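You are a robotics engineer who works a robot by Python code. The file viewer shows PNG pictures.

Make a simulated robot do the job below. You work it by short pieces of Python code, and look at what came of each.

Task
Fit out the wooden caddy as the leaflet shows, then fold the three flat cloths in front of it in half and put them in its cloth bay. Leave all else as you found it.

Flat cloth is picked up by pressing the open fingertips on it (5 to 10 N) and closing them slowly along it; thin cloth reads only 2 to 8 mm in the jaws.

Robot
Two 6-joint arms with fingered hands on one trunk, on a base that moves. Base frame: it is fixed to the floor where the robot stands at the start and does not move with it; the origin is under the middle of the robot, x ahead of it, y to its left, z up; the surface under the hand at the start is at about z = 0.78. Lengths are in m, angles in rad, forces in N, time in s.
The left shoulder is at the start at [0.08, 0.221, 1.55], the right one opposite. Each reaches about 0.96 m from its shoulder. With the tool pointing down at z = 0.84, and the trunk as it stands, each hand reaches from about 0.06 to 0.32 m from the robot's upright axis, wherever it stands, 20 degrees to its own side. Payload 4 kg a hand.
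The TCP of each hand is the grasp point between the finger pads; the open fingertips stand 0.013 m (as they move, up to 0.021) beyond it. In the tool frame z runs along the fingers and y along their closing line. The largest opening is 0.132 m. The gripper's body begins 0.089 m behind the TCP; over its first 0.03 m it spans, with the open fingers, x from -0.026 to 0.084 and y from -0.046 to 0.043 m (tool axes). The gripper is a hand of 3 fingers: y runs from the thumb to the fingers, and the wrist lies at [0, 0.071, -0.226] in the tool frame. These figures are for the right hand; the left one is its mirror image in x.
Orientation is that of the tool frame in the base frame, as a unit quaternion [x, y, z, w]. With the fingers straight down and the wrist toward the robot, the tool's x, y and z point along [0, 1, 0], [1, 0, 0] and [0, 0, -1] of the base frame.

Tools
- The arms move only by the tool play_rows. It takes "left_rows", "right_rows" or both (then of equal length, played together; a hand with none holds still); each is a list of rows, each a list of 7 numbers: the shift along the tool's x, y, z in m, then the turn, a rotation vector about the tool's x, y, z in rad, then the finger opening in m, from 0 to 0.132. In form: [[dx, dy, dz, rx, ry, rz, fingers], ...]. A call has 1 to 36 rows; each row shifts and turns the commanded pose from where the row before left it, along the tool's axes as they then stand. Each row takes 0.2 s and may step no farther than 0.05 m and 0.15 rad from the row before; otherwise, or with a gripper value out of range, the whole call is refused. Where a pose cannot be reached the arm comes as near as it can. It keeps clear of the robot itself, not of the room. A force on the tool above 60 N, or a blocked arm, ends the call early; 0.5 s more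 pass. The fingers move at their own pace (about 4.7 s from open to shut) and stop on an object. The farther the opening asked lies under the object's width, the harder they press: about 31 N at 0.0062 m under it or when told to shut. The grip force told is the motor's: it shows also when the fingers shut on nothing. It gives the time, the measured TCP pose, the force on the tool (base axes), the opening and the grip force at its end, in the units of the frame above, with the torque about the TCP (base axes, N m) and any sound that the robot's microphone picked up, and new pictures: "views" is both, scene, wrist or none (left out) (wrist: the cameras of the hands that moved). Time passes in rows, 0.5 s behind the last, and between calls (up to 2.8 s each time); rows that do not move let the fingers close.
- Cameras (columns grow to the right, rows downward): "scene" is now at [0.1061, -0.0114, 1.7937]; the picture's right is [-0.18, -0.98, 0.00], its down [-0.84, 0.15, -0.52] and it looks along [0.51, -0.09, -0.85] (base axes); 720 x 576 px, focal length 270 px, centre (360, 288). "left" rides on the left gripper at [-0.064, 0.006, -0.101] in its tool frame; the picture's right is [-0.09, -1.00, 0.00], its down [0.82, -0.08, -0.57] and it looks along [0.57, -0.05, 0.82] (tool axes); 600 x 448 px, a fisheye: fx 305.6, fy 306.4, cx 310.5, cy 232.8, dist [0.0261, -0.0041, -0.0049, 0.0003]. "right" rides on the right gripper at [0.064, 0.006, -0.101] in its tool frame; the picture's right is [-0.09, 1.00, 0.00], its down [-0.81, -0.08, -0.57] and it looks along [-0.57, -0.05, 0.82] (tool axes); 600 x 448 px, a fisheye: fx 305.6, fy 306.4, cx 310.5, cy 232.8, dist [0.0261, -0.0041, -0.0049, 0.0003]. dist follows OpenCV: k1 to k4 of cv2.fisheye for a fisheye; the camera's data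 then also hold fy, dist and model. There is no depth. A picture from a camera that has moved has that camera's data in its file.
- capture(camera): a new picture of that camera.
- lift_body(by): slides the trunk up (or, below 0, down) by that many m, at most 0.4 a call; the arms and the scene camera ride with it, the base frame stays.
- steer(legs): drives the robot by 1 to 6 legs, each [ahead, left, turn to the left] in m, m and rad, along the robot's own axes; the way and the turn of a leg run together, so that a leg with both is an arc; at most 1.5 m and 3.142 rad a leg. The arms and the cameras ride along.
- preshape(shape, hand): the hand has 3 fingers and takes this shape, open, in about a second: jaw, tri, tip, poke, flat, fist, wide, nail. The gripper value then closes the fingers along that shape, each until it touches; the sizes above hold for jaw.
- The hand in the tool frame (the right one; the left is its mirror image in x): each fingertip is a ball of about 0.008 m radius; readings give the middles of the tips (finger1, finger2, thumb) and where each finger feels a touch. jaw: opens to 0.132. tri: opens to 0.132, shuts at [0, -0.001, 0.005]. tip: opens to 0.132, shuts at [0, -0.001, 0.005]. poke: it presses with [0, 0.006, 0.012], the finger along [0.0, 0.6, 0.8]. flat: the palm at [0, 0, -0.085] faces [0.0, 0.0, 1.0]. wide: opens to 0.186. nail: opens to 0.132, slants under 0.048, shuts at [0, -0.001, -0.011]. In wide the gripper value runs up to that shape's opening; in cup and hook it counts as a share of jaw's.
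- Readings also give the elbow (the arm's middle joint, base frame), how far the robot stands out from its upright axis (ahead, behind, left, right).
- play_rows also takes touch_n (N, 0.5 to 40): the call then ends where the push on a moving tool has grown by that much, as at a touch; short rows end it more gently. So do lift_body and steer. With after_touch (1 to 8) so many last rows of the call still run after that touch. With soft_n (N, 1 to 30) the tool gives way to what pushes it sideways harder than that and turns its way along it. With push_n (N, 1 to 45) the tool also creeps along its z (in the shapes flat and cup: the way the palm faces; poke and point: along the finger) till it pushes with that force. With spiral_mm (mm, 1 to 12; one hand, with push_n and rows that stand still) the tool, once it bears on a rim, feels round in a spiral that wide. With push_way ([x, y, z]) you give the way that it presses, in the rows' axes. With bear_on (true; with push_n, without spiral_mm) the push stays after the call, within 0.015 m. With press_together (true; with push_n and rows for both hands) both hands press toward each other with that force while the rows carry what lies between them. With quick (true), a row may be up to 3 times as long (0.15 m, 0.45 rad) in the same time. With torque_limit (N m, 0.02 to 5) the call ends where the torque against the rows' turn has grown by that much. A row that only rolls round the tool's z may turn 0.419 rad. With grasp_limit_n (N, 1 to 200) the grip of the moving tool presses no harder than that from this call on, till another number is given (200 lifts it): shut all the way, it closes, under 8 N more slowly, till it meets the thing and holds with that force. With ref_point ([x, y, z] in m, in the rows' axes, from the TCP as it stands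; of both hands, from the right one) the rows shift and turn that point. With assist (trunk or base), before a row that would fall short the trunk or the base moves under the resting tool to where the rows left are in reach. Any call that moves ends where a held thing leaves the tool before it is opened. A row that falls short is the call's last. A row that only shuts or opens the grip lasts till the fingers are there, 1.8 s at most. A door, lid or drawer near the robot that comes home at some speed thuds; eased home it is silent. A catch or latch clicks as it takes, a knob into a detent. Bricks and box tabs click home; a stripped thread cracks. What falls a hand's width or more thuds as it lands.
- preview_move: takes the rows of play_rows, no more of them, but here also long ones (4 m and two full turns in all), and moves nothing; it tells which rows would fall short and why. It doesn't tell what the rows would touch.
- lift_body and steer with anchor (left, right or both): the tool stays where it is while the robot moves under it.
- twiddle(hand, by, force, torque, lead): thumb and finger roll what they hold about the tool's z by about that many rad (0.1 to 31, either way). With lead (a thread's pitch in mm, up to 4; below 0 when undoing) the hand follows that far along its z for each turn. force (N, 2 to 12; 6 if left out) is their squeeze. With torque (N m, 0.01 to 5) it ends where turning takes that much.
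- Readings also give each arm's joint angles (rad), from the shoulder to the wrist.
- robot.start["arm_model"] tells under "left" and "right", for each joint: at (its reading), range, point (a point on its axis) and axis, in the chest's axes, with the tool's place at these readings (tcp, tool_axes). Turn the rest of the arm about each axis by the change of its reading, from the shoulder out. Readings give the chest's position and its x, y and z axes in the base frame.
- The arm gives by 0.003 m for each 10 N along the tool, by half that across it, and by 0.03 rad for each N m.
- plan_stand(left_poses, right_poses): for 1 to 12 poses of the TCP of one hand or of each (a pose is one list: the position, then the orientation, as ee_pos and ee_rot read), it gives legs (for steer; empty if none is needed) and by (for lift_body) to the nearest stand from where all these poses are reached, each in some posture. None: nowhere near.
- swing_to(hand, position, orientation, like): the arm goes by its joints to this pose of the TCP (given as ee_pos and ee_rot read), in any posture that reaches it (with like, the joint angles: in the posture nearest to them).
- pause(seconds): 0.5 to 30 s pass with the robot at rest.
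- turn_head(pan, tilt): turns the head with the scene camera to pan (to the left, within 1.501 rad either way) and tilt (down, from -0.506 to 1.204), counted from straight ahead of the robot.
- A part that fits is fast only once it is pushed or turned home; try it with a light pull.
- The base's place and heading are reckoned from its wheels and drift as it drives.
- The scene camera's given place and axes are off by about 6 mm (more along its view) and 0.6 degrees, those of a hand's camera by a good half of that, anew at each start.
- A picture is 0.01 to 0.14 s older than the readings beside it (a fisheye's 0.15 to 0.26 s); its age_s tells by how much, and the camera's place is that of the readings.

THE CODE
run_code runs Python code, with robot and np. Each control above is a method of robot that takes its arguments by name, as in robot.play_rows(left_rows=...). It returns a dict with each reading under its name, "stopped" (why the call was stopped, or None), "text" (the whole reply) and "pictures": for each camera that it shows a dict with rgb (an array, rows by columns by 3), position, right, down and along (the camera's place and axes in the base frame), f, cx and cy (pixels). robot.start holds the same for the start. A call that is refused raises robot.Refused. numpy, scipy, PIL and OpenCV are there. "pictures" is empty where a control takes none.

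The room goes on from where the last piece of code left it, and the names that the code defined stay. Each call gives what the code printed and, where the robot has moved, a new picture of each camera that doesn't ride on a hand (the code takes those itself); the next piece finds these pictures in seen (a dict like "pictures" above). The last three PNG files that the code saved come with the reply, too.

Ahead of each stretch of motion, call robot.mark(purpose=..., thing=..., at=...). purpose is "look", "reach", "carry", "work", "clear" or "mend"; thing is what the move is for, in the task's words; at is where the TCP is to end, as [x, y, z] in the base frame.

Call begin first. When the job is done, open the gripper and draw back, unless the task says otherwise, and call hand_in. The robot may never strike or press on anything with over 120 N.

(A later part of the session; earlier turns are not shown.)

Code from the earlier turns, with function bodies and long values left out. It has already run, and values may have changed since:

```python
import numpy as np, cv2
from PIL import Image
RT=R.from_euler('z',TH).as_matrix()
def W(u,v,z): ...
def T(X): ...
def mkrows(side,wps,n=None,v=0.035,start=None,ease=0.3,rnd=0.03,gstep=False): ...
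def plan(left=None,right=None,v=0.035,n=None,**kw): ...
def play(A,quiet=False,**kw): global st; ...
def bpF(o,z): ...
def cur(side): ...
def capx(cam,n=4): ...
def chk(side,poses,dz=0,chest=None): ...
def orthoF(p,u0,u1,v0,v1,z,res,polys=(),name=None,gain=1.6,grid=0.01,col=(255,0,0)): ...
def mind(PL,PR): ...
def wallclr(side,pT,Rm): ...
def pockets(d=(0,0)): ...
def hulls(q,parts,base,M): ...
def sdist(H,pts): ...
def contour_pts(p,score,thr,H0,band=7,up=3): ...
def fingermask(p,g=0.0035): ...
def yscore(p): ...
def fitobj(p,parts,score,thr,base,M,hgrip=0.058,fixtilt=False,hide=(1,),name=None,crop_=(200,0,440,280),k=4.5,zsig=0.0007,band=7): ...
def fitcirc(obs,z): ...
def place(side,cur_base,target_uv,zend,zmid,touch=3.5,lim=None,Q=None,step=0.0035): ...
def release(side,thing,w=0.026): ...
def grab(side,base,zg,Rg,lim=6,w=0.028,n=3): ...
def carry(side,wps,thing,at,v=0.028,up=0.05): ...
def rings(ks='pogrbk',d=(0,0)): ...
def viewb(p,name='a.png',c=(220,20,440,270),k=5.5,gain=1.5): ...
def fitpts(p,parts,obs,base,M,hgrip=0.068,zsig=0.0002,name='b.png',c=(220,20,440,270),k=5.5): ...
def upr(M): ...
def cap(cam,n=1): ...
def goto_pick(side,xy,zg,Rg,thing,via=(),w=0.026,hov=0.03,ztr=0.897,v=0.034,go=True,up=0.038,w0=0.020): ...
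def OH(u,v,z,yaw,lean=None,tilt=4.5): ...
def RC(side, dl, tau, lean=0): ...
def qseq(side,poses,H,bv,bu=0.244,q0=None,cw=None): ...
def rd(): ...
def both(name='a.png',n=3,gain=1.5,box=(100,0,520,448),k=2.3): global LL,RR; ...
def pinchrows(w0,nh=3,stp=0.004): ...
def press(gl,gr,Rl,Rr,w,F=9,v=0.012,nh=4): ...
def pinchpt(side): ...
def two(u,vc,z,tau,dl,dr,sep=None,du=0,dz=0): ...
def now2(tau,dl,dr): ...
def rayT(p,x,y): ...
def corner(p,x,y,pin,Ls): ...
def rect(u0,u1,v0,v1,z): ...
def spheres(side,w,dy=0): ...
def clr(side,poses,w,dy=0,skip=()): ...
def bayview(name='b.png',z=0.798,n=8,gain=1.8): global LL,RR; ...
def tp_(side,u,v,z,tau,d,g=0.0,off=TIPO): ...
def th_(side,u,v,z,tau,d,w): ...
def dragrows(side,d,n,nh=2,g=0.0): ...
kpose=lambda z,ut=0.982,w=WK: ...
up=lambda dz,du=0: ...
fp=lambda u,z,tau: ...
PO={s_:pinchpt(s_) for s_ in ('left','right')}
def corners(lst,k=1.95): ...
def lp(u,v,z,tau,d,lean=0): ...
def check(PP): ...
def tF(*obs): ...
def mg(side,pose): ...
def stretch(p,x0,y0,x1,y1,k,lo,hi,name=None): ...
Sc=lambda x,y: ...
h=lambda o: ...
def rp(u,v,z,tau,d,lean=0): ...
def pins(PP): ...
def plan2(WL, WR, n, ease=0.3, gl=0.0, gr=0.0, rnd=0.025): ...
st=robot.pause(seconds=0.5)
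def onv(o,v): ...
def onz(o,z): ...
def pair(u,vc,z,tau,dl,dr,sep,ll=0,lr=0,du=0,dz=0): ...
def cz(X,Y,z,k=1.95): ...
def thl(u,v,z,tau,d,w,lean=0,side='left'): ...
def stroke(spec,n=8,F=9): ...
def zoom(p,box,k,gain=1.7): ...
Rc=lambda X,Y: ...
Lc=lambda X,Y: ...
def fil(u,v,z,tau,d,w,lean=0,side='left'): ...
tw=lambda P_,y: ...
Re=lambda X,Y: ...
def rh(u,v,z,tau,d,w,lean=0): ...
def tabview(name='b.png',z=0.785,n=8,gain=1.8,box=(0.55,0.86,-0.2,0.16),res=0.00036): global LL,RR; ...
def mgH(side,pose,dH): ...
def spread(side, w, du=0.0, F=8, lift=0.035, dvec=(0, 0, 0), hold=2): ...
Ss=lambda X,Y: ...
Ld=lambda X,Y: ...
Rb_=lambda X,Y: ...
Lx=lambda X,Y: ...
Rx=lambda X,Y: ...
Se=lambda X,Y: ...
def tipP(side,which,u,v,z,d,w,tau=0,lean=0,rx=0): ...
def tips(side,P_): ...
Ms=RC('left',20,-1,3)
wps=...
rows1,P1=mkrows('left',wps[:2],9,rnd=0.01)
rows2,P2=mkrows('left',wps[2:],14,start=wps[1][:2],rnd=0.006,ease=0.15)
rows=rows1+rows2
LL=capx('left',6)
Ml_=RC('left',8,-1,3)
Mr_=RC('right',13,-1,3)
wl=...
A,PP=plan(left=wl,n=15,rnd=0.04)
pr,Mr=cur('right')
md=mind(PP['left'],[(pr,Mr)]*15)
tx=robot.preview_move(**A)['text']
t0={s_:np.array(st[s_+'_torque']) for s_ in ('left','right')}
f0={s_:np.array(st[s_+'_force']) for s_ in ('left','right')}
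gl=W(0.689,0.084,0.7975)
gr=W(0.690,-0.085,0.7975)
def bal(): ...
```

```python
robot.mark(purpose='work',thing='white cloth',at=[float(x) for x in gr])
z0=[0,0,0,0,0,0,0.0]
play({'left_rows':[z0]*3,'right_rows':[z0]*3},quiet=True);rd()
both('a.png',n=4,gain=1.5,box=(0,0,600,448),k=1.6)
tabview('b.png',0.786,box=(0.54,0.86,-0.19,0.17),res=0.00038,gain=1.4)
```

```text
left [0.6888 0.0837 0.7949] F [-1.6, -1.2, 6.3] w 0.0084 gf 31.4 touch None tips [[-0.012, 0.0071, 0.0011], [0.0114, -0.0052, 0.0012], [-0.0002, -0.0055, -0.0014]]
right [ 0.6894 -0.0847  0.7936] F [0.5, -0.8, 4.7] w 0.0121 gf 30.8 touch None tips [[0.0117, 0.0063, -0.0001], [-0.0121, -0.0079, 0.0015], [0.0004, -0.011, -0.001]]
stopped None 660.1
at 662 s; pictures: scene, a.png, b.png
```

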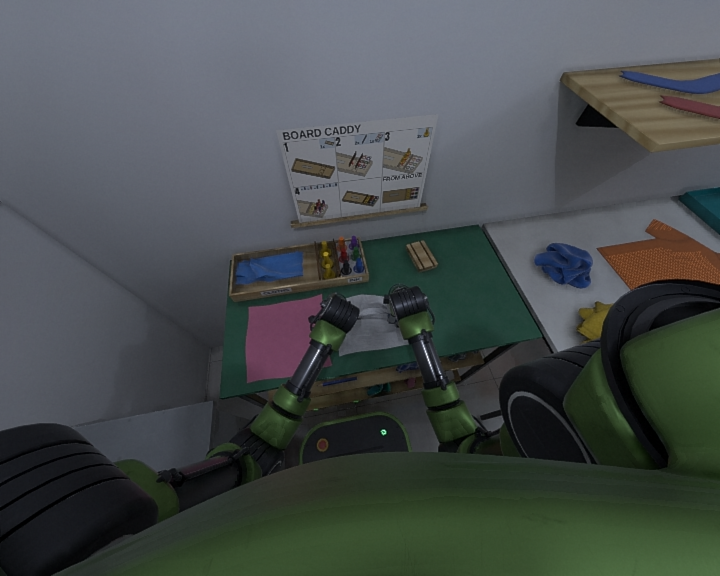

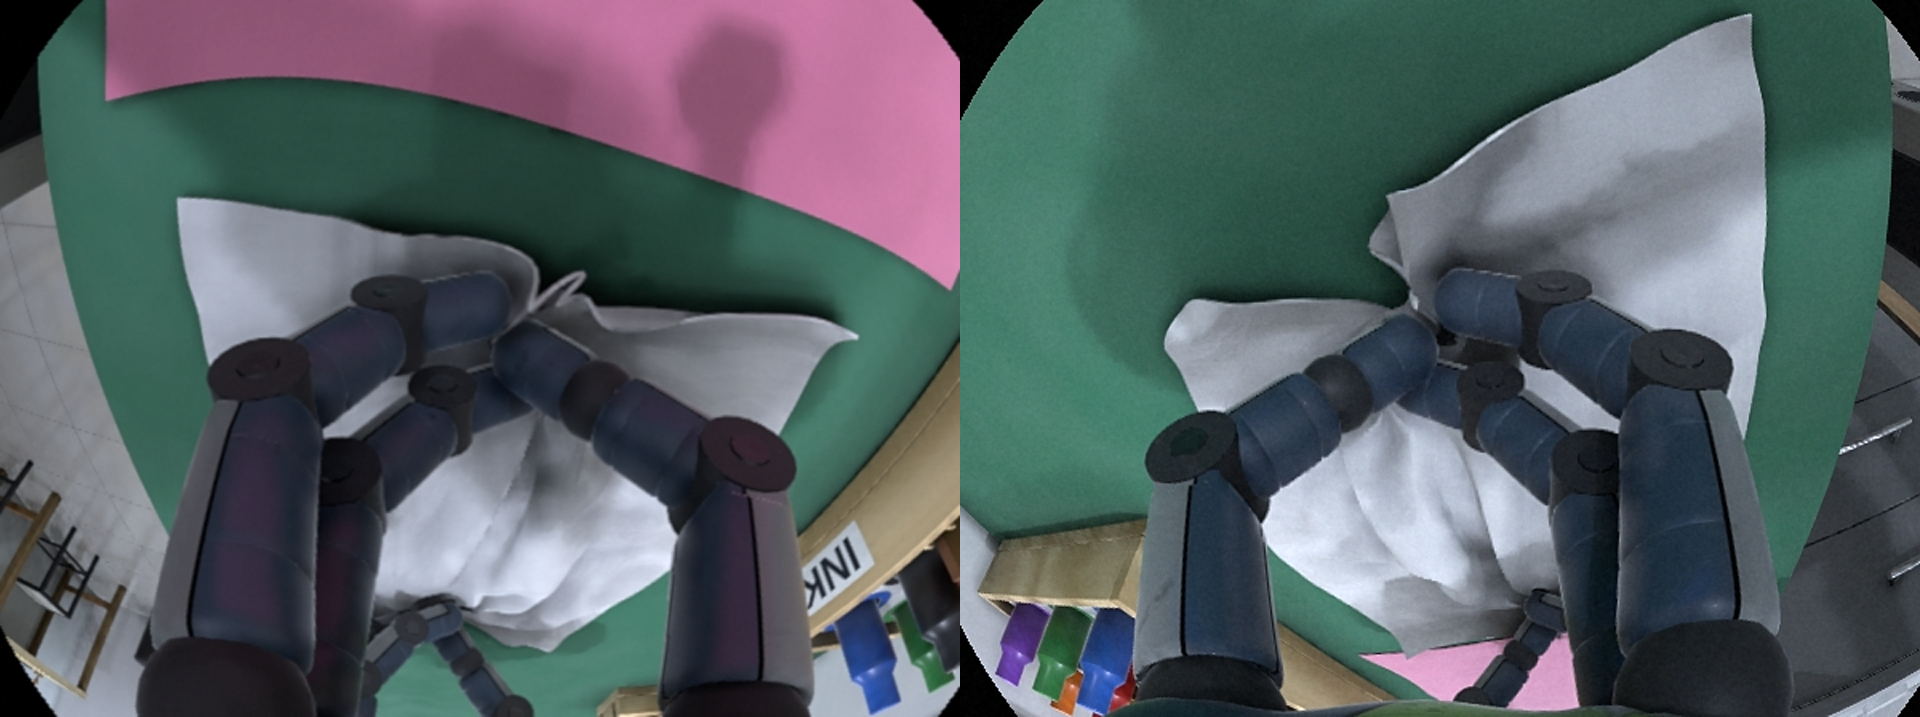

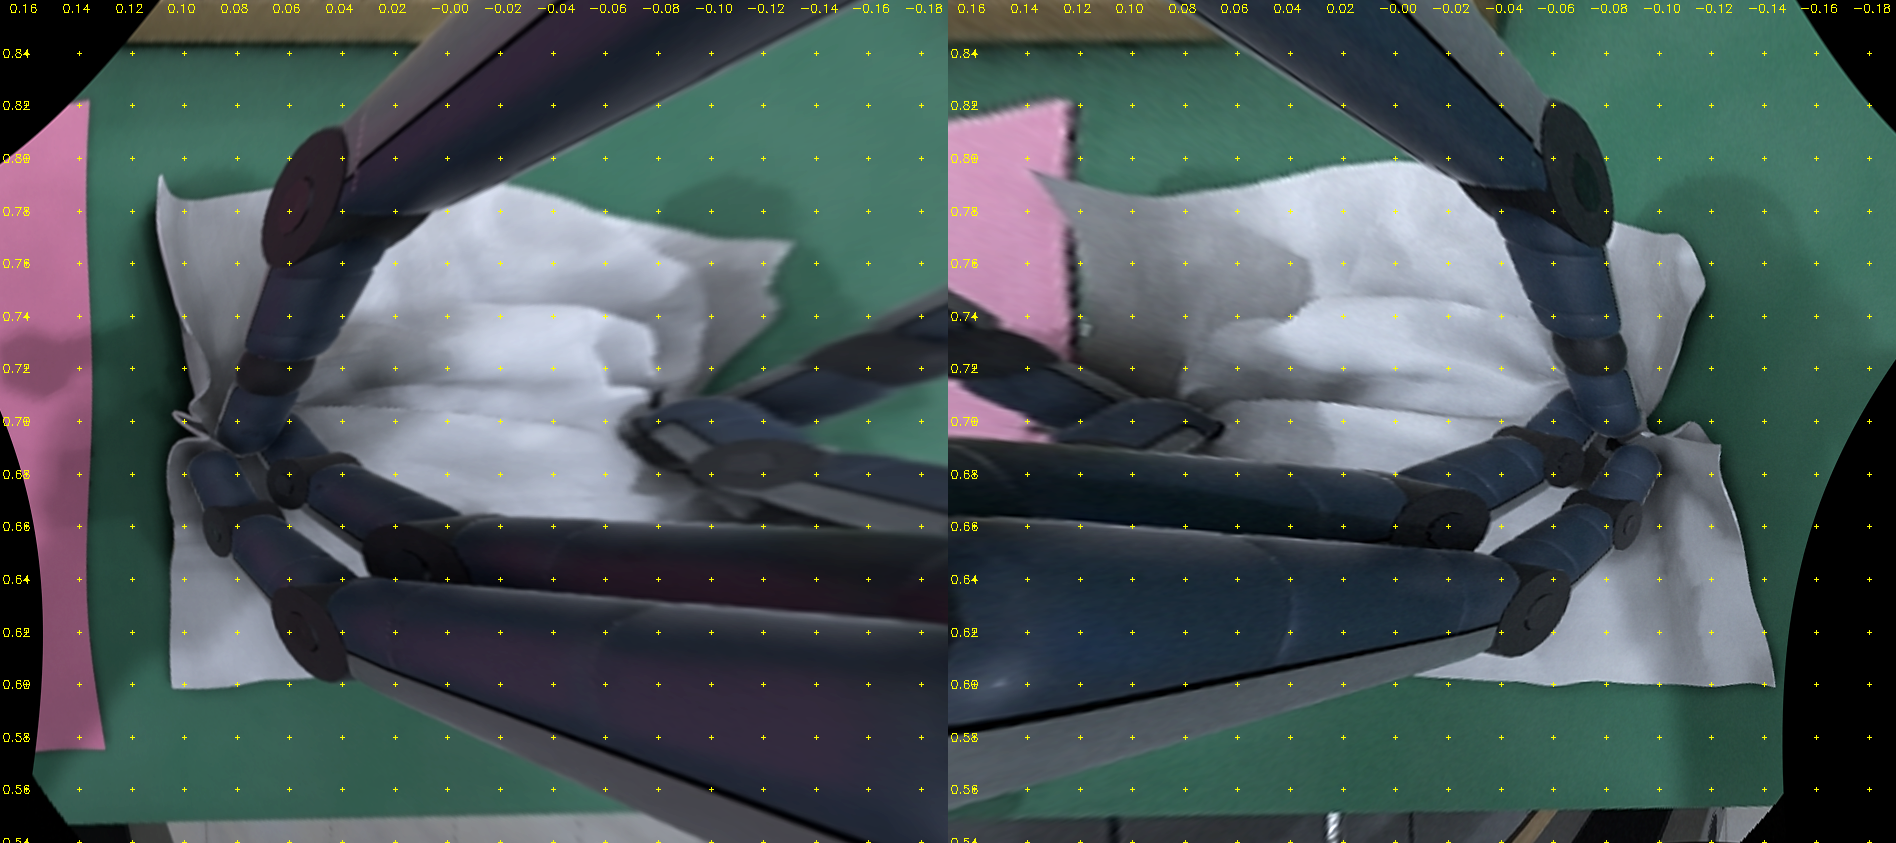

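```python
PO['left']=pinchpt('left');PO['right']=pinchpt('right');print(PO)
pl,Ml=cur('left');pr,Mr=cur('right')
a=T(pl+Ml@PO['left']);b=T(pr+Mr@PO['right']);print(a.round(4),b.round(4),np.linalg.norm(a-b))
SEP=0.171
w1=pair(0.692,0.0,0.84,0,8,13,SEP,3,3);w2=pair(0.705,0.003,0.90,8,8,13,SEP,3,3);w3=pair(0.73,0.02,0.945,14,9,12,SEP,3,3)
A,PP=plan2([w1[0],w2[0],w3[0]],[w1[1],w2[1],w3[1]],16);check(PP)
tx=robot.preview_move(**A)['text'];print(tx[:60])
if tx.startswith('every'):
    robot.mark(purpose='work',thing='white cloth',at=[float(x) for x in w3[1][0]])
    play(A,quiet=True);rd()
    both('a.png',n=4,gain=1.5,box=(0,0,600,448),k=1.6)
    p=capx('scene',6);Image.fromarray(zoom(p,(280,230,470,400),6,2.0)).save('b.png')
```

```text
{'left': array([-0.00025 , -0.002275, -0.000125]), 'right': array([ 0.0001 , -0.0059 , -0.00015])}
[0.691  0.0842 0.795 ] [ 0.6952 -0.0861  0.7936] 0.1703281647378613
left [0.69 0.68 0.67 0.65 0.62 0.6  0.59 0.57 0.54 0.52 0.49 0.47 0.45 0.44 0.43 0.43] dq 0.03 [-0.66  0.05  0.    2.14 -0.58 -1.41 -2.45]
right [0.25 0.25 0.24 0.24 0.23 0.23 0.23 0.23 0.24 0.24 0.24 0.25 0.24 0.23 0.23 0.22] dq 0.03 [-0.19 -0.14  0.    2.34 -0.27 -1.29 -2.75]
arms [0.17 0.17 0.17 0.17 0.17 0.17 0.17 0.17 0.17 0.17 0.17 0.17 0.17 0.17 0.17 0.17]
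every row is in reach
left fingertips at the last pose, as n
left [0.7287 0.1056 0.9413] F [0.3, -1.4, -1.2] w 0.0073 gf 31.2 touch None tips [[-0.0124, 0.0075, 0.0017], [0.0114, -0.0052, 0.0012], [0.0, -0.0064, -0.0011]]
right [ 0.7251 -0.0645  0.9418] F [-0.6, -0.5, 1.4] w 0.0095 gf 31.1 touch None tips [[0.0115, 0.0048, 0.0003], [-0.0116, -0.0094, 0.0012], [-0.001, -0.0079, -0.0017]]
stopped None 669.0
at 670 s; pictures: scene, a.png, b.png
```

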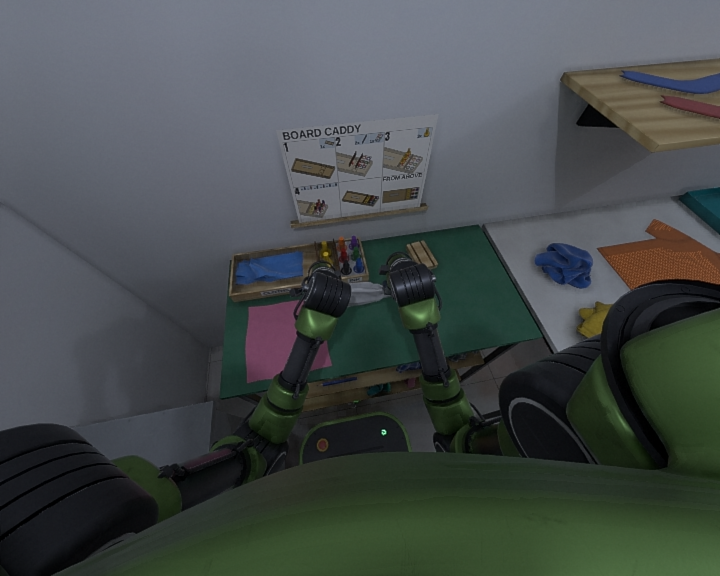

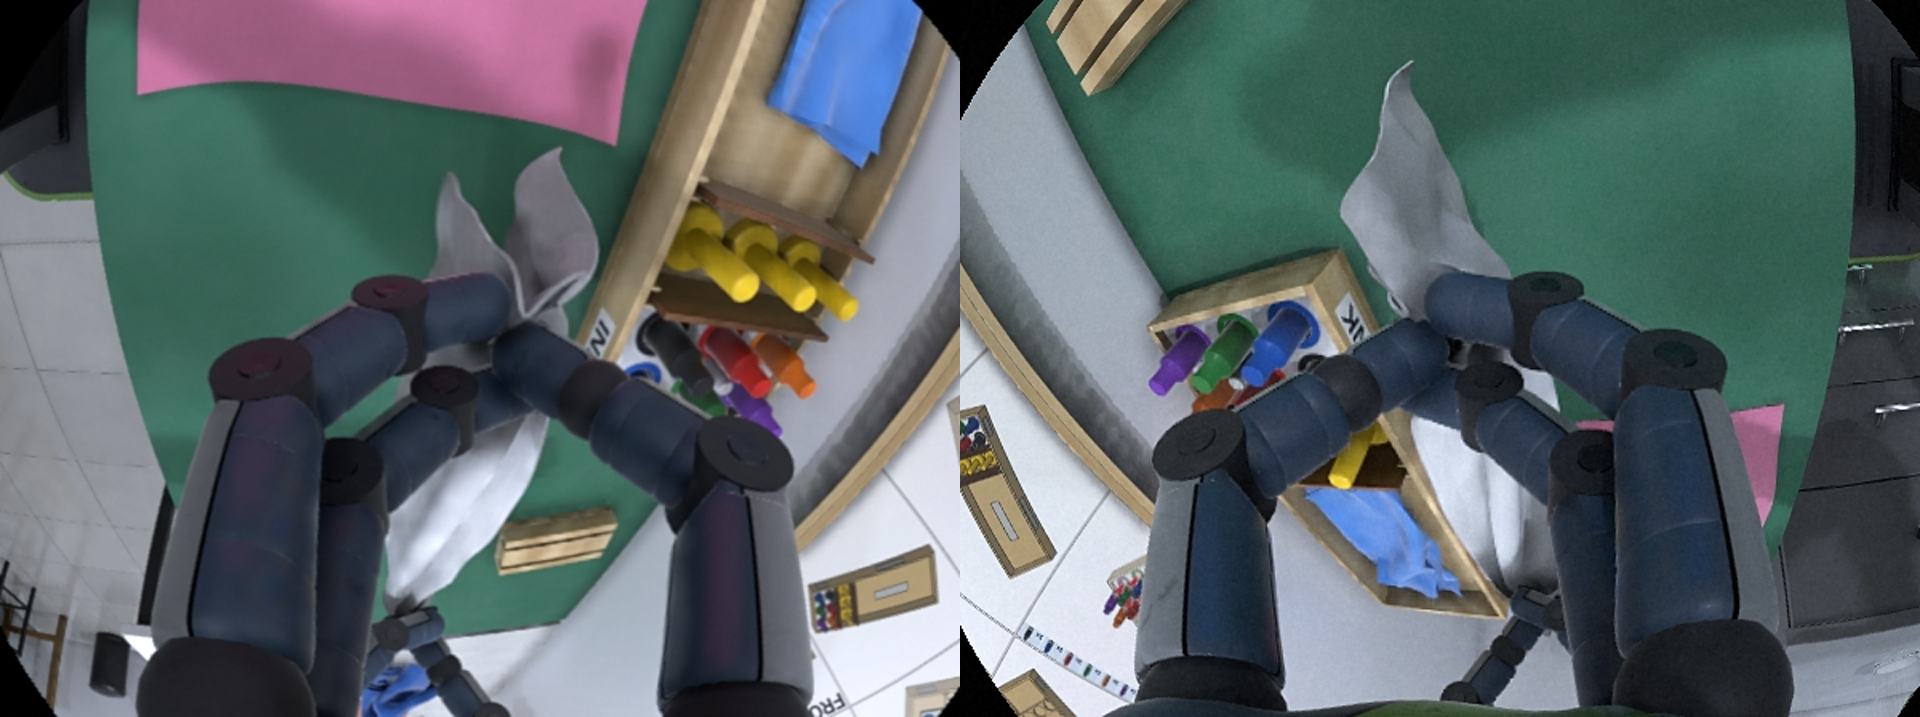

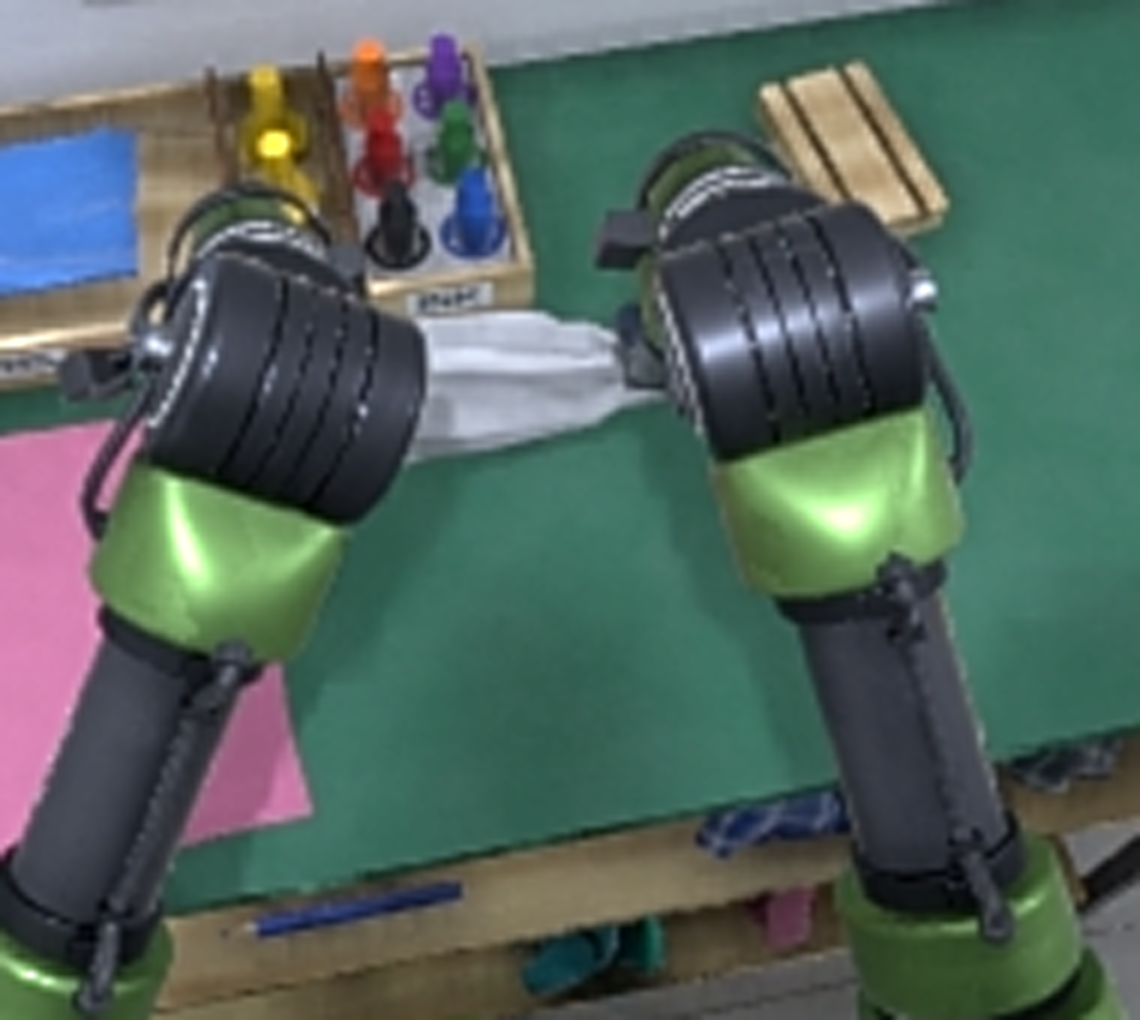

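```python
LL=capx('left',10);RR=capx('right',10)
a=np.hstack([zoom(LL,(220,60,400,420),3.2,1.9),zoom(RR,(210,20,390,380),3.2,1.9)]);Image.fromarray(a).save('a.png')
for nm,p,xy in (('Lnear',LL,(282,109)),('Lfar',LL,(350,93)),('Rnear',RR,(282,39)),('Rfar?',RR,(256,170))):
    print(nm,[T(bpF((p,)+xy,z)).round(3) for z in (0.835,0.85,0.865)])
```

```text
Lnear [array([0.737, 0.051, 0.835]), array([0.734, 0.055, 0.85 ]), array([0.731, 0.06 , 0.865])]
Lfar [array([0.782, 0.067, 0.835]), array([0.775, 0.071, 0.85 ]), array([0.769, 0.074, 0.865])]
Rnear [array([ 0.734, -0.193,  0.835]), array([ 0.729, -0.193,  0.85 ]), array([ 0.724, -0.193,  0.865])]
Rfar? [array([ 0.799, -0.109,  0.835]), array([ 0.789, -0.115,  0.85 ]), array([ 0.779, -0.121,  0.865])]
at 671 s; pictures: a.png
```

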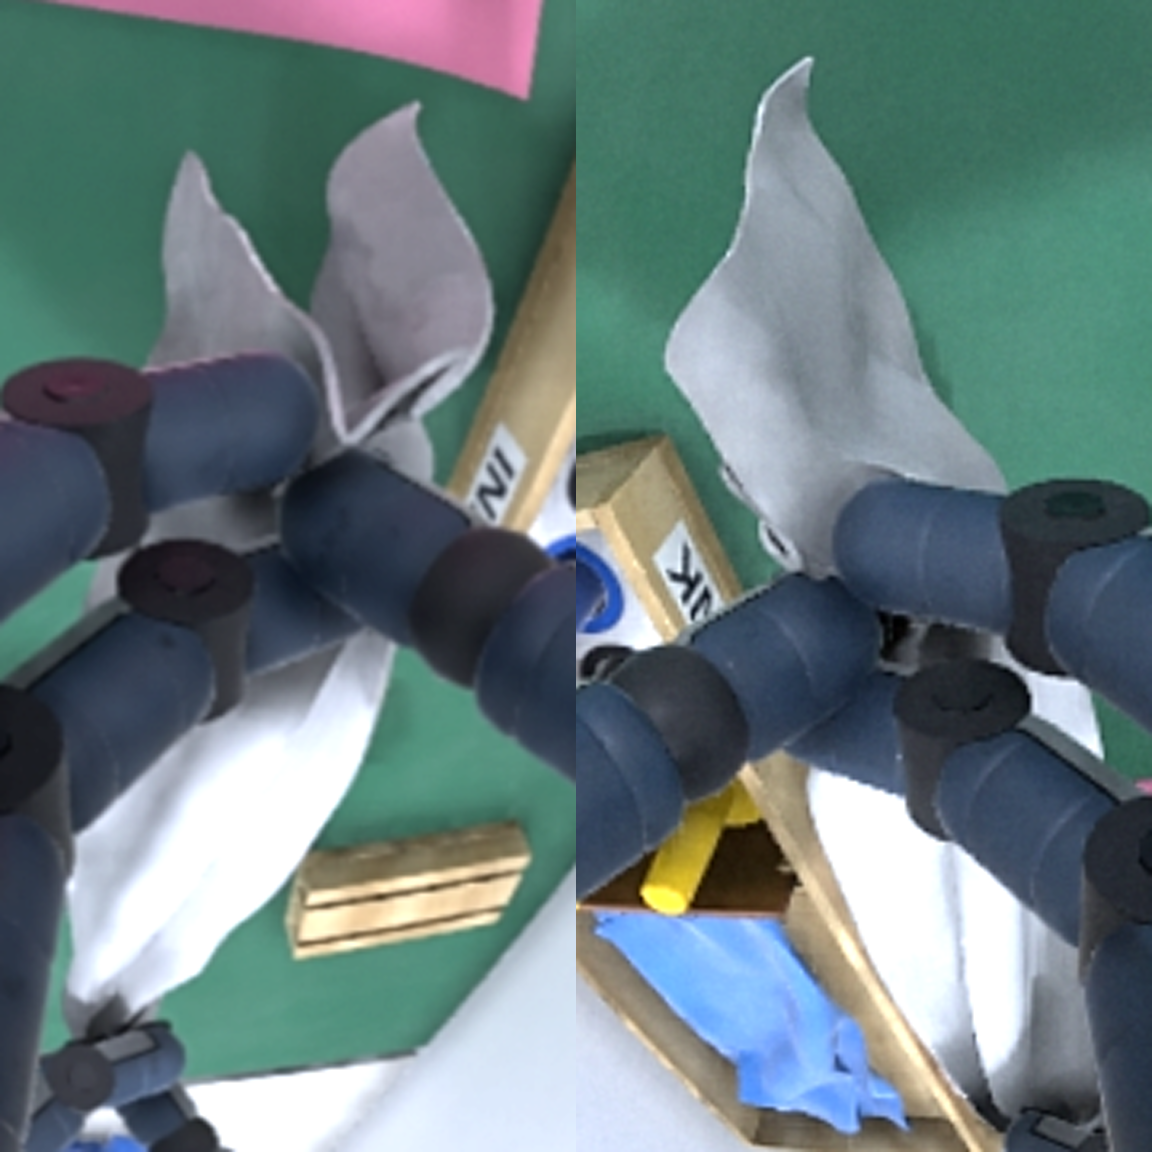

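```python
VC=0.291
ws=[pair(0.755,0.16,0.955,16,15,10,SEP,3,3),pair(0.785,0.265,0.957,17,20,10,SEP,3,3),pair(0.86,VC,0.955,21,21,10,SEP,3,3),pair(0.955,VC,0.93,28,21,10,SEP,3,3)]
A,PP=plan2([w[0] for w in ws],[w[1] for w in ws],24,rnd=0.04);check(PP)
print(clr('left',PP['left'],0.0),clr('right',PP['right'],0.0))
tx=robot.preview_move(**A)['text'];print(tx[:200])
# look ahead at the lay
lay=[(0.978,0.895,31),(0.978,0.886,31),(0.955,0.876,31),(0.927,0.866,29),(0.909,0.85,26),(0.906,0.835,23)]
for u_,z_,t_ in lay:
    a,b=pair(u_,VC,z_,t_,21,10,SEP,3,3);print(u_,z_,clr('left',[a[:2]],0.0)[:2],clr('right',[b[:2]],0.0)[:2],chk('left',[a[:2]])[0],chk('right',[b[:2]])[0])
```

```text
left [0.43 0.42 0.4  0.38 0.36 0.34 0.32 0.31 0.3  0.3  0.28 0.25 0.22 0.2  0.19 0.19 0.19 0.2  0.22 0.23 0.24 0.25 0.26 0.27] dq 0.07 [ 0.07  0.27  0.    1.69 -0.17 -0.8  -2.74]
right [0.23 0.24 0.25 0.26 0.28 0.3  0.34 0.37 0.42 0.47 0.52 0.58 0.63 0.65 0.69 0.7  0.73 0.75 0.78 0.81 0.83 0.86 0.87 0.89] dq 0.07 [-0.61  0.52  0.    1.3  -0.84 -0.93 -2.12]
arms [0.17 0.17 0.17 0.17 0.16 0.16 0.16 0.16 0.16 0.16 0.16 0.16 0.16 0.16 0.16 0.15 0.15 0.15 0.15 0.15 0.15 0.15 0.15 0.15]
[('wall', (0.06, 23)), ('left', (0.0922, 23)), ('front', (0.103, 18))] [('leaf', (0.0412, 23)), ('ledge', (0.042, 23)), ('wall', (0.0608, 23))]
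every row is in reach
left fingertips at the last pose, as now bent (base frame): [[0.908, 0.469, 0.919], [0.926, 0.452, 0.93], [0.921, 0.463, 0.93]]
right fingertips at the last pose, as now bent (ba
0.978 0.895 [('wall', (0.0401, 0)), ('left', (0.0615, 0))] [('ledge', (0.0161, 0)), ('leaf', (0.0215, 0))] [0.33] [0.91]
0.978 0.886 [('wall', (0.0401, 0)), ('left', (0.0546, 0))] [('ledge', (0.0133, 0)), ('leaf', (0.0215, 0))] [0.34] [0.88]
0.955 0.876 [('left', (0.0476, 0)), ('back', (0.0604, 0))] [('ledge', (0.0359, 0)), ('leaf', (0.0444, 0))] [0.33] [0.95]
0.927 0.866 [('left', (0.0417, 0)), ('front', (0.0428, 0))] [('front', (0.0404, 0)), ('div', (0.0481, 0))] [0.31] [1.03]
0.909 0.85 [('front', (0.0202, 0)), ('left', (0.0354, 0))] [('front', (0.0179, 0)), ('floor', (0.0355, 0))] [0.29] [1.04]
0.906 0.835 [('front', (0.009, 0)), ('floor', (0.022, 0))] [('front', (0.0064, 0)), ('floor', (0.0212, 0))] [0.28] [1.01]
at 671 s; pictures: scene
```

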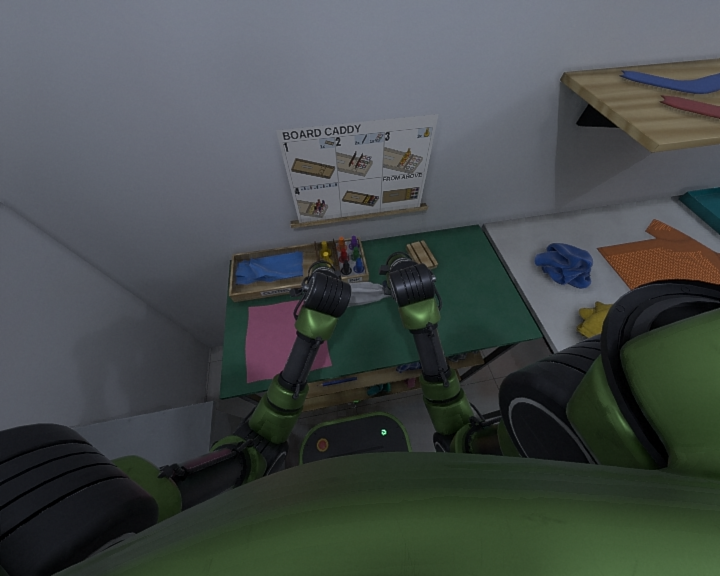

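```python
robot.mark(purpose='carry',thing='white cloth',at=[float(x) for x in ws[-1][1][0]])
play(A,quiet=True);rd()
both('a.png',n=5,gain=1.6,box=(100,0,520,448),k=2.3)
p=capx('scene',6);Image.fromarray(zoom(p,(210,200,400,330),7,2.0)).save('b.png')
```

```text
left [0.9535 0.3751 0.9269] F [-1.1, -0.7, -1.4] w 0.0073 gf 31.2 touch None tips [[-0.0122, 0.0062, 0.0006], [0.0114, -0.0052, 0.0012], [0.0, -0.0064, -0.0011]]
right [0.9482 0.2089 0.9262] F [-0.7, -0.9, 2.3] w 0.0095 gf 31.3 touch None tips [[0.0115, 0.0048, 0.0003], [-0.0116, -0.0094, 0.0012], [-0.001, -0.0079, -0.0017]]
stopped None 677.4
at 679 s; pictures: scene, a.png, b.png
```

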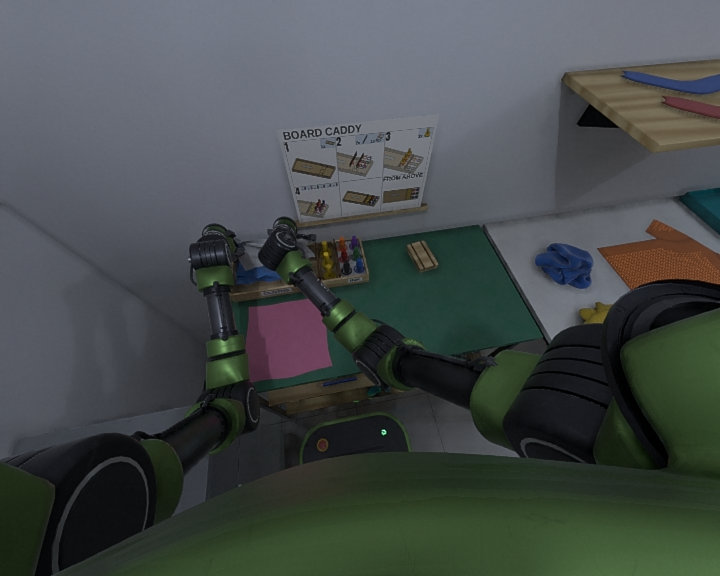

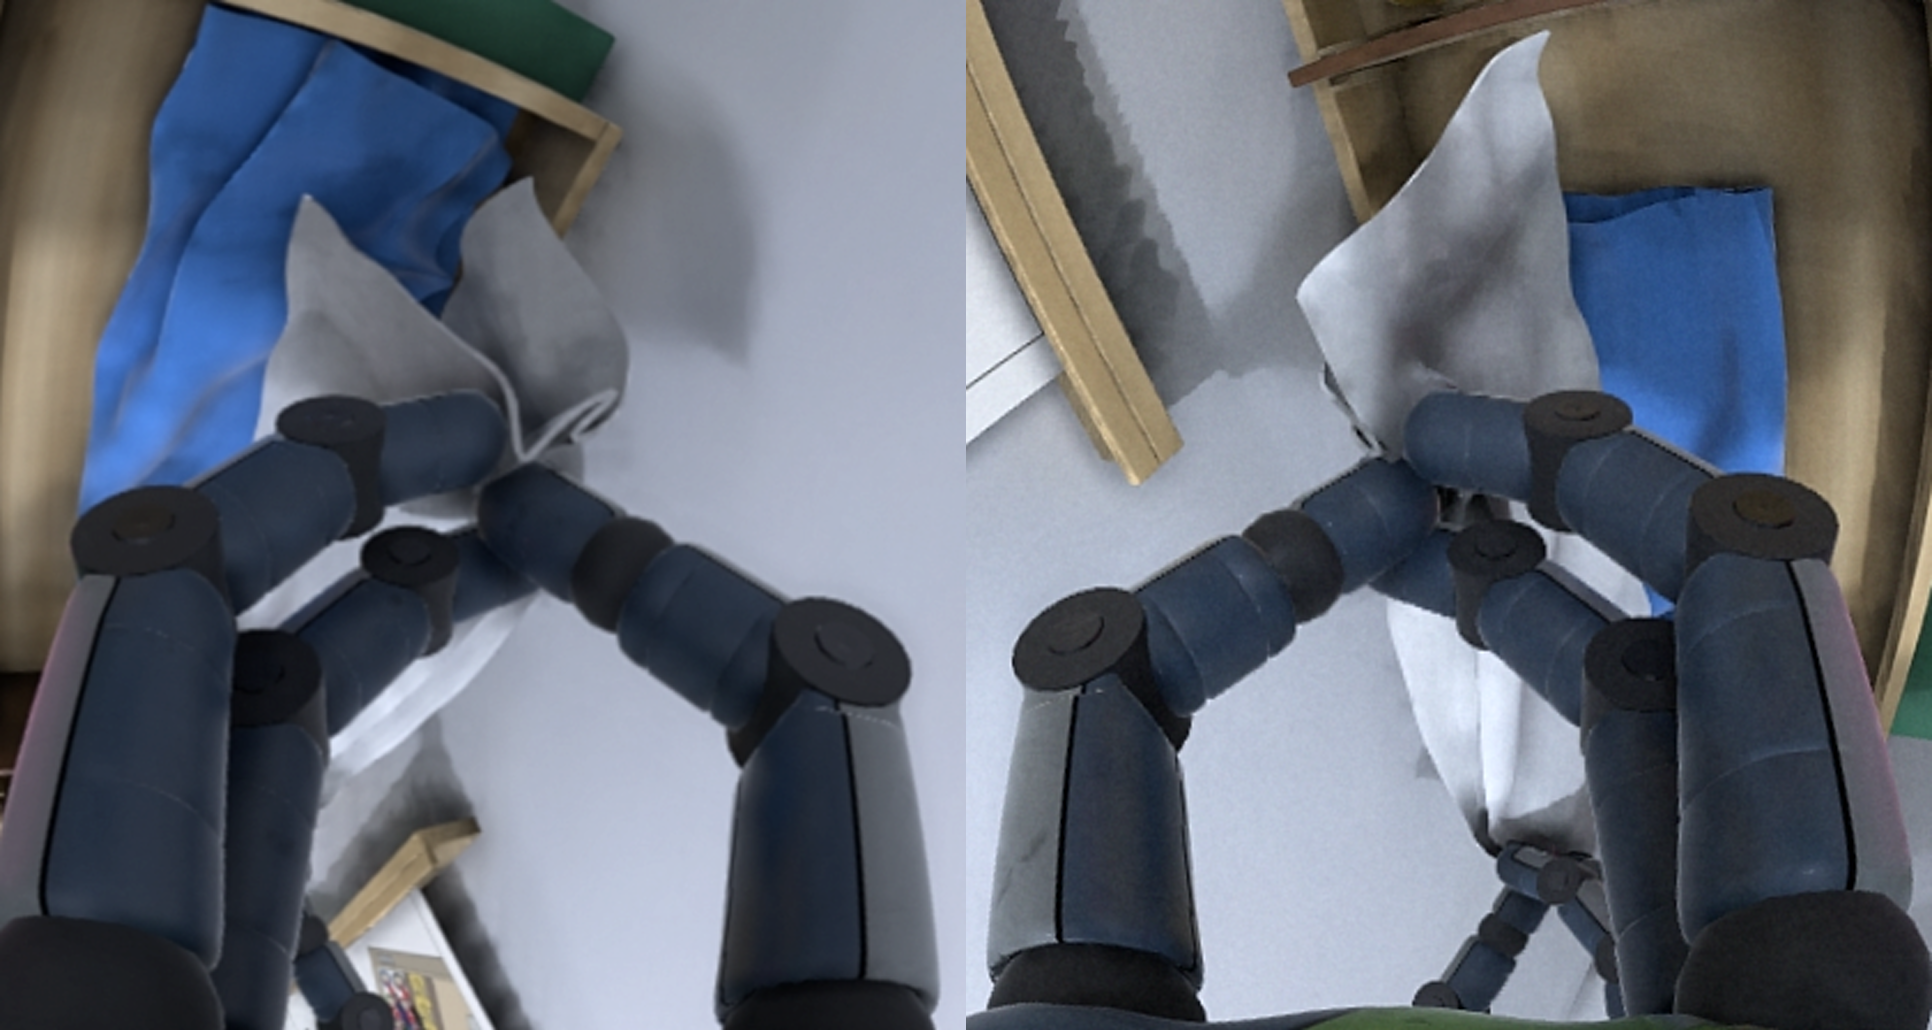

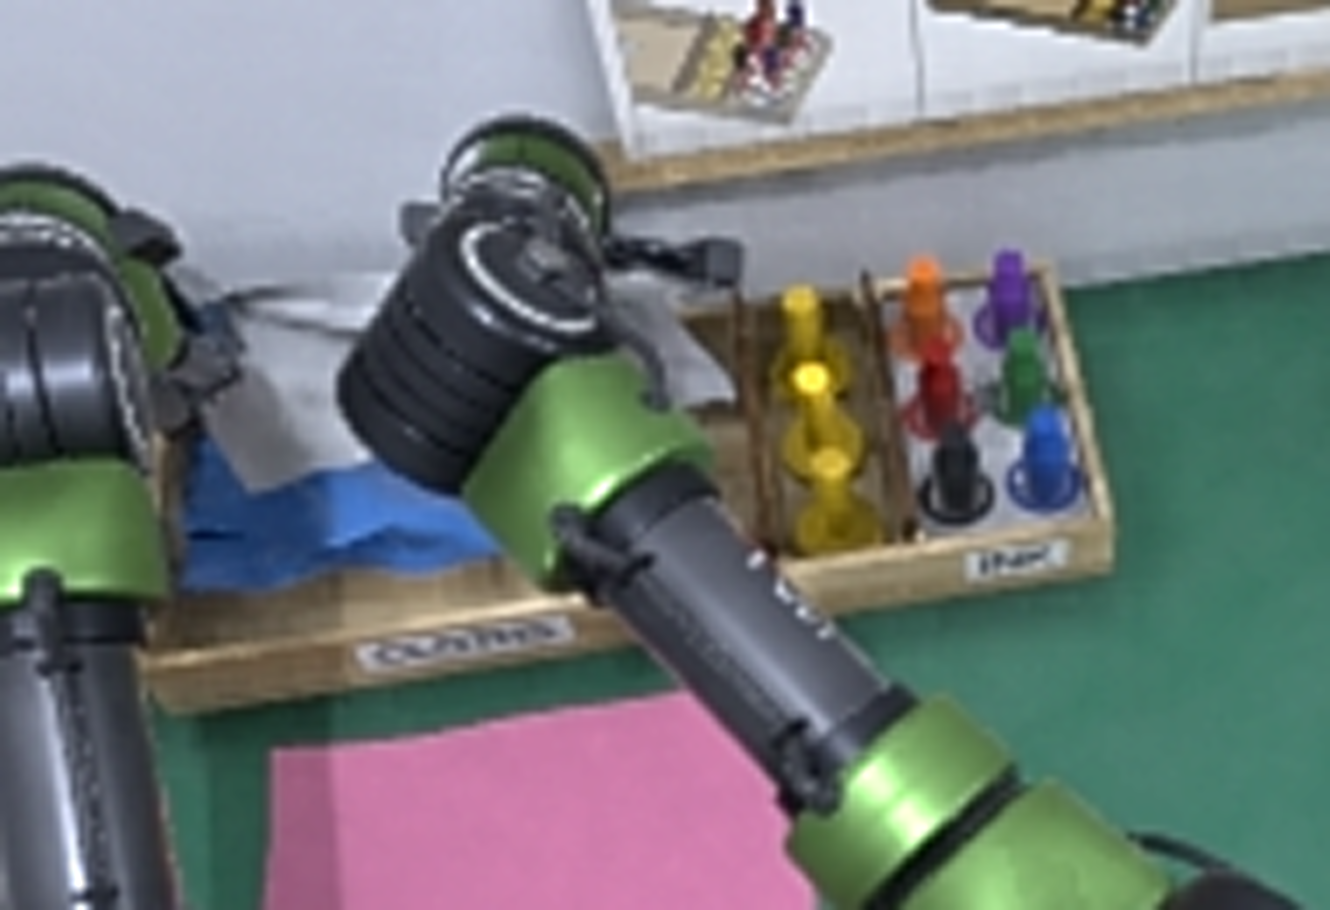

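```python
print(tF((p,246.5,269.6),(LL,232.6,84.8)));print(tF((p,315.0,256.5),(RR,353,14.3)))
print([bpF((LL,100+530/2.3,178/2.3),z).round(3) for z in (0.835,0.85)])
print([bpF((p,210+x/7-0.5,200+y/7-0.5),z).round(3) for (x,y) in ((320,470),(370,460)) for z in (0.82,0.835)])
```

```text
(array([0.942, 0.385, 0.825]), [0.0017, 0.0017], 1.31)
(array([0.94 , 0.142, 0.852]), [0.0009, 0.0009], 1.277)
[array([0.994, 0.412, 0.835]), array([0.983, 0.414, 0.85 ])]
[array([0.955, 0.356, 0.82 ]), array([0.944, 0.351, 0.835]), array([0.958, 0.332, 0.82 ]), array([0.946, 0.327, 0.835])]
at 679 s; pictures: none, as the robot has not moved
```

```python
VC=0.296
for z_ in (0.91,0.90,0.89):
    for t_ in (25,31,38,45):
        out=[]
        for s_,i in (('left',0),('right',1)):
            um=None
            for u_ in np.arange(1.02,0.96,-0.002):
                P_=pair(u_,VC,z_,t_,21,10,SEP,3,3)[i]
                if clr(s_,[P_[:2]],0.0)[0][1][0]>=0.008: um=u_;break
            out.append((round(um,3),chk(s_,[P_[:2]])[0][0]))
        print('far',z_,t_,out)
for z_ in (0.87,0.86,0.85,0.84,0.83,0.82):
    row=[]
    for t_ in (0,10,20,30):
        um=None
        for u_ in np.arange(0.84,0.94,0.002):
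            ok=True
            for s_,i in (('left',0),('right',1)):
                P_=pair(u_,VC,z_,t_,21,10,SEP,3,3)[i]
                if clr(s_,[P_[:2]],0.022,skip=('floor','table'))[0][1][0]<0.003: ok=False
            if ok and (um is None): um=u_
            if not ok: um=None
        row.append(None if um is None else round(um,3))
    print('near',z_,row)
```

```text
far 0.91 25 [(np.float64(1.002), np.float64(0.28)), (np.float64(0.982), np.float64(0.9))]
far 0.91 31 [(np.float64(1.01), np.float64(0.32)), (np.float64(0.988), np.float64(0.9))]
far 0.91 38 [(np.float64(1.014), np.float64(0.4)), (np.float64(0.99), np.float64(0.9))]
far 0.91 45 [(np.float64(1.014), np.float64(0.55)), (np.float64(0.992), np.float64(0.88))]
far 0.9 25 [(np.float64(1.002), np.float64(0.28)), (np.float64(0.98), np.float64(0.88))]
far 0.9 31 [(np.float64(1.01), np.float64(0.33)), (np.float64(0.986), np.float64(0.88))]
far 0.9 38 [(np.float64(1.014), np.float64(0.42)), (np.float64(0.99), np.float64(0.87))]
far 0.9 45 [(np.float64(1.014), np.float64(0.6)), (np.float64(0.994), np.float64(0.84))]
far 0.89 25 [(np.float64(1.002), np.float64(0.29)), (np.float64(0.976), np.float64(0.87))]
far 0.89 31 [(np.float64(1.01), np.float64(0.34)), (np.float64(0.984), np.float64(0.86))]
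far 0.89 38 [(np.float64(1.014), np.float64(0.44)), (np.float64(0.99), np.float64(0.84))]
far 0.89 45 [(np.float64(1.014), np.float64(0.65)), (np.float64(0.996), np.float64(0.79))]
near 0.87 [np.float64(0.84), np.float64(0.84), np.float64(0.84), np.float64(0.84)]
near 0.86 [np.float64(0.84), np.float64(0.84), np.float64(0.84), np.float64(0.84)]
near 0.85 [np.float64(0.84), np.float64(0.84), np.float64(0.89), np.float64(0.898)]
near 0.84 [np.float64(0.894), np.float64(0.898), np.float64(0.908), np.float64(0.914)]
near 0.83 [np.float64(0.904), np.float64(0.91), np.float64(0.916), np.float64(0.928)]
near 0.82 [np.float64(0.912), np.float64(0.916), np.float64(0.926), None]
at 679 s; pictures: none, as the robot has not moved
```

```python
def pr2(ul,zl,ur,zr,tau,vc=None,dl=21,dr=10,sep=None):
    vc=VC if vc is None else vc;sep=SEP if sep is None else sep
    return lp(ul,vc+sep/2,zl,tau,dl,3),rp(ur,vc-sep/2,zr,tau,dr,3)
ws=[pr2(0.995,0.932,0.982,0.928,36),pr2(1.004,0.920,0.989,0.914,38),pr2(0.991,0.903,0.981,0.897,36),pr2(0.965,0.890,0.960,0.884,33),pr2(0.935,0.875,0.933,0.872,28),pr2(0.909,0.858,0.908,0.857,22),pr2(0.898,0.849,0.898,0.849,19)]
A,PP=plan2([w[0] for w in ws],[w[1] for w in ws],28,rnd=0.008,ease=0.2);check(PP)
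print(clr('left',PP['left'],0.0),clr('right',PP['right'],0.0))
tx=robot.preview_move(**A)['text'];print(tx[:40])
if tx.startswith('every') and clr('right',PP['right'],0.0)[0][1][0]>0.006:
    robot.mark(purpose='carry',thing='white cloth',at=[float(x) for x in ws[-1][1][0]])
    play(A,quiet=True);rd()
    both('a.png',n=5,gain=1.6,box=(100,0,520,448),k=2.3)
    bayview('b.png',0.803)
```

```text
left [0.27 0.27 0.28 0.29 0.3  0.31 0.33 0.34 0.36 0.37 0.36 0.36 0.35 0.34 0.33 0.32 0.31 0.3  0.29 0.28 0.27 0.26 0.26 0.25 0.24 0.24 0.24 0.23] dq 0.04 [ 0.09  0.16  0.    1.68 -0.16 -0.82 -2.77]
right [0.9  0.91 0.93 0.96 0.99 1.03 1.01 0.98 0.95 0.93 0.92 0.92 0.93 0.94 0.96 0.97 0.99 1.   1.02 1.03 1.02 1.   0.97 0.96 0.94 0.93 0.93 0.92] dq 0.05 [-0.65  0.44  0.    1.27 -0.77 -0.98 -2.08]
arms [0.15 0.15 0.15 0.15 0.15 0.15 0.16 0.16 0.16 0.16 0.16 0.16 0.16 0.15 0.15 0.15 0.15 0.15 0.15 0.15 0.15 0.15 0.15 0.15 0.15 0.15 0.15 0.15]
[('front', (0.0174, 27)), ('wall', (0.0222, 8)), ('left', (0.0307, 27))] [('ledge', (0.0118, 8)), ('front', (0.0153, 27)), ('leaf', (0.0206, 8))]
every row is in reach
left fingertips at
left [0.8966 0.3803 0.8484] F [0.4, -0.9, -2.0] w 0.007 gf 30.9 touch None tips [[-0.0122, 0.0062, 0.0006], [0.0114, -0.0052, 0.0012], [0.0, -0.0064, -0.0011]]
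right [0.8923 0.2112 0.8477] F [-0.4, -0.9, 1.9] w 0.0095 gf 31.6 touch None tips [[0.0115, 0.0048, 0.0003], [-0.0116, -0.0094, 0.0012], [-0.001, -0.0079, -0.0017]]
stopped None 688.0
at 690 s; pictures: scene, a.png, b.png
```

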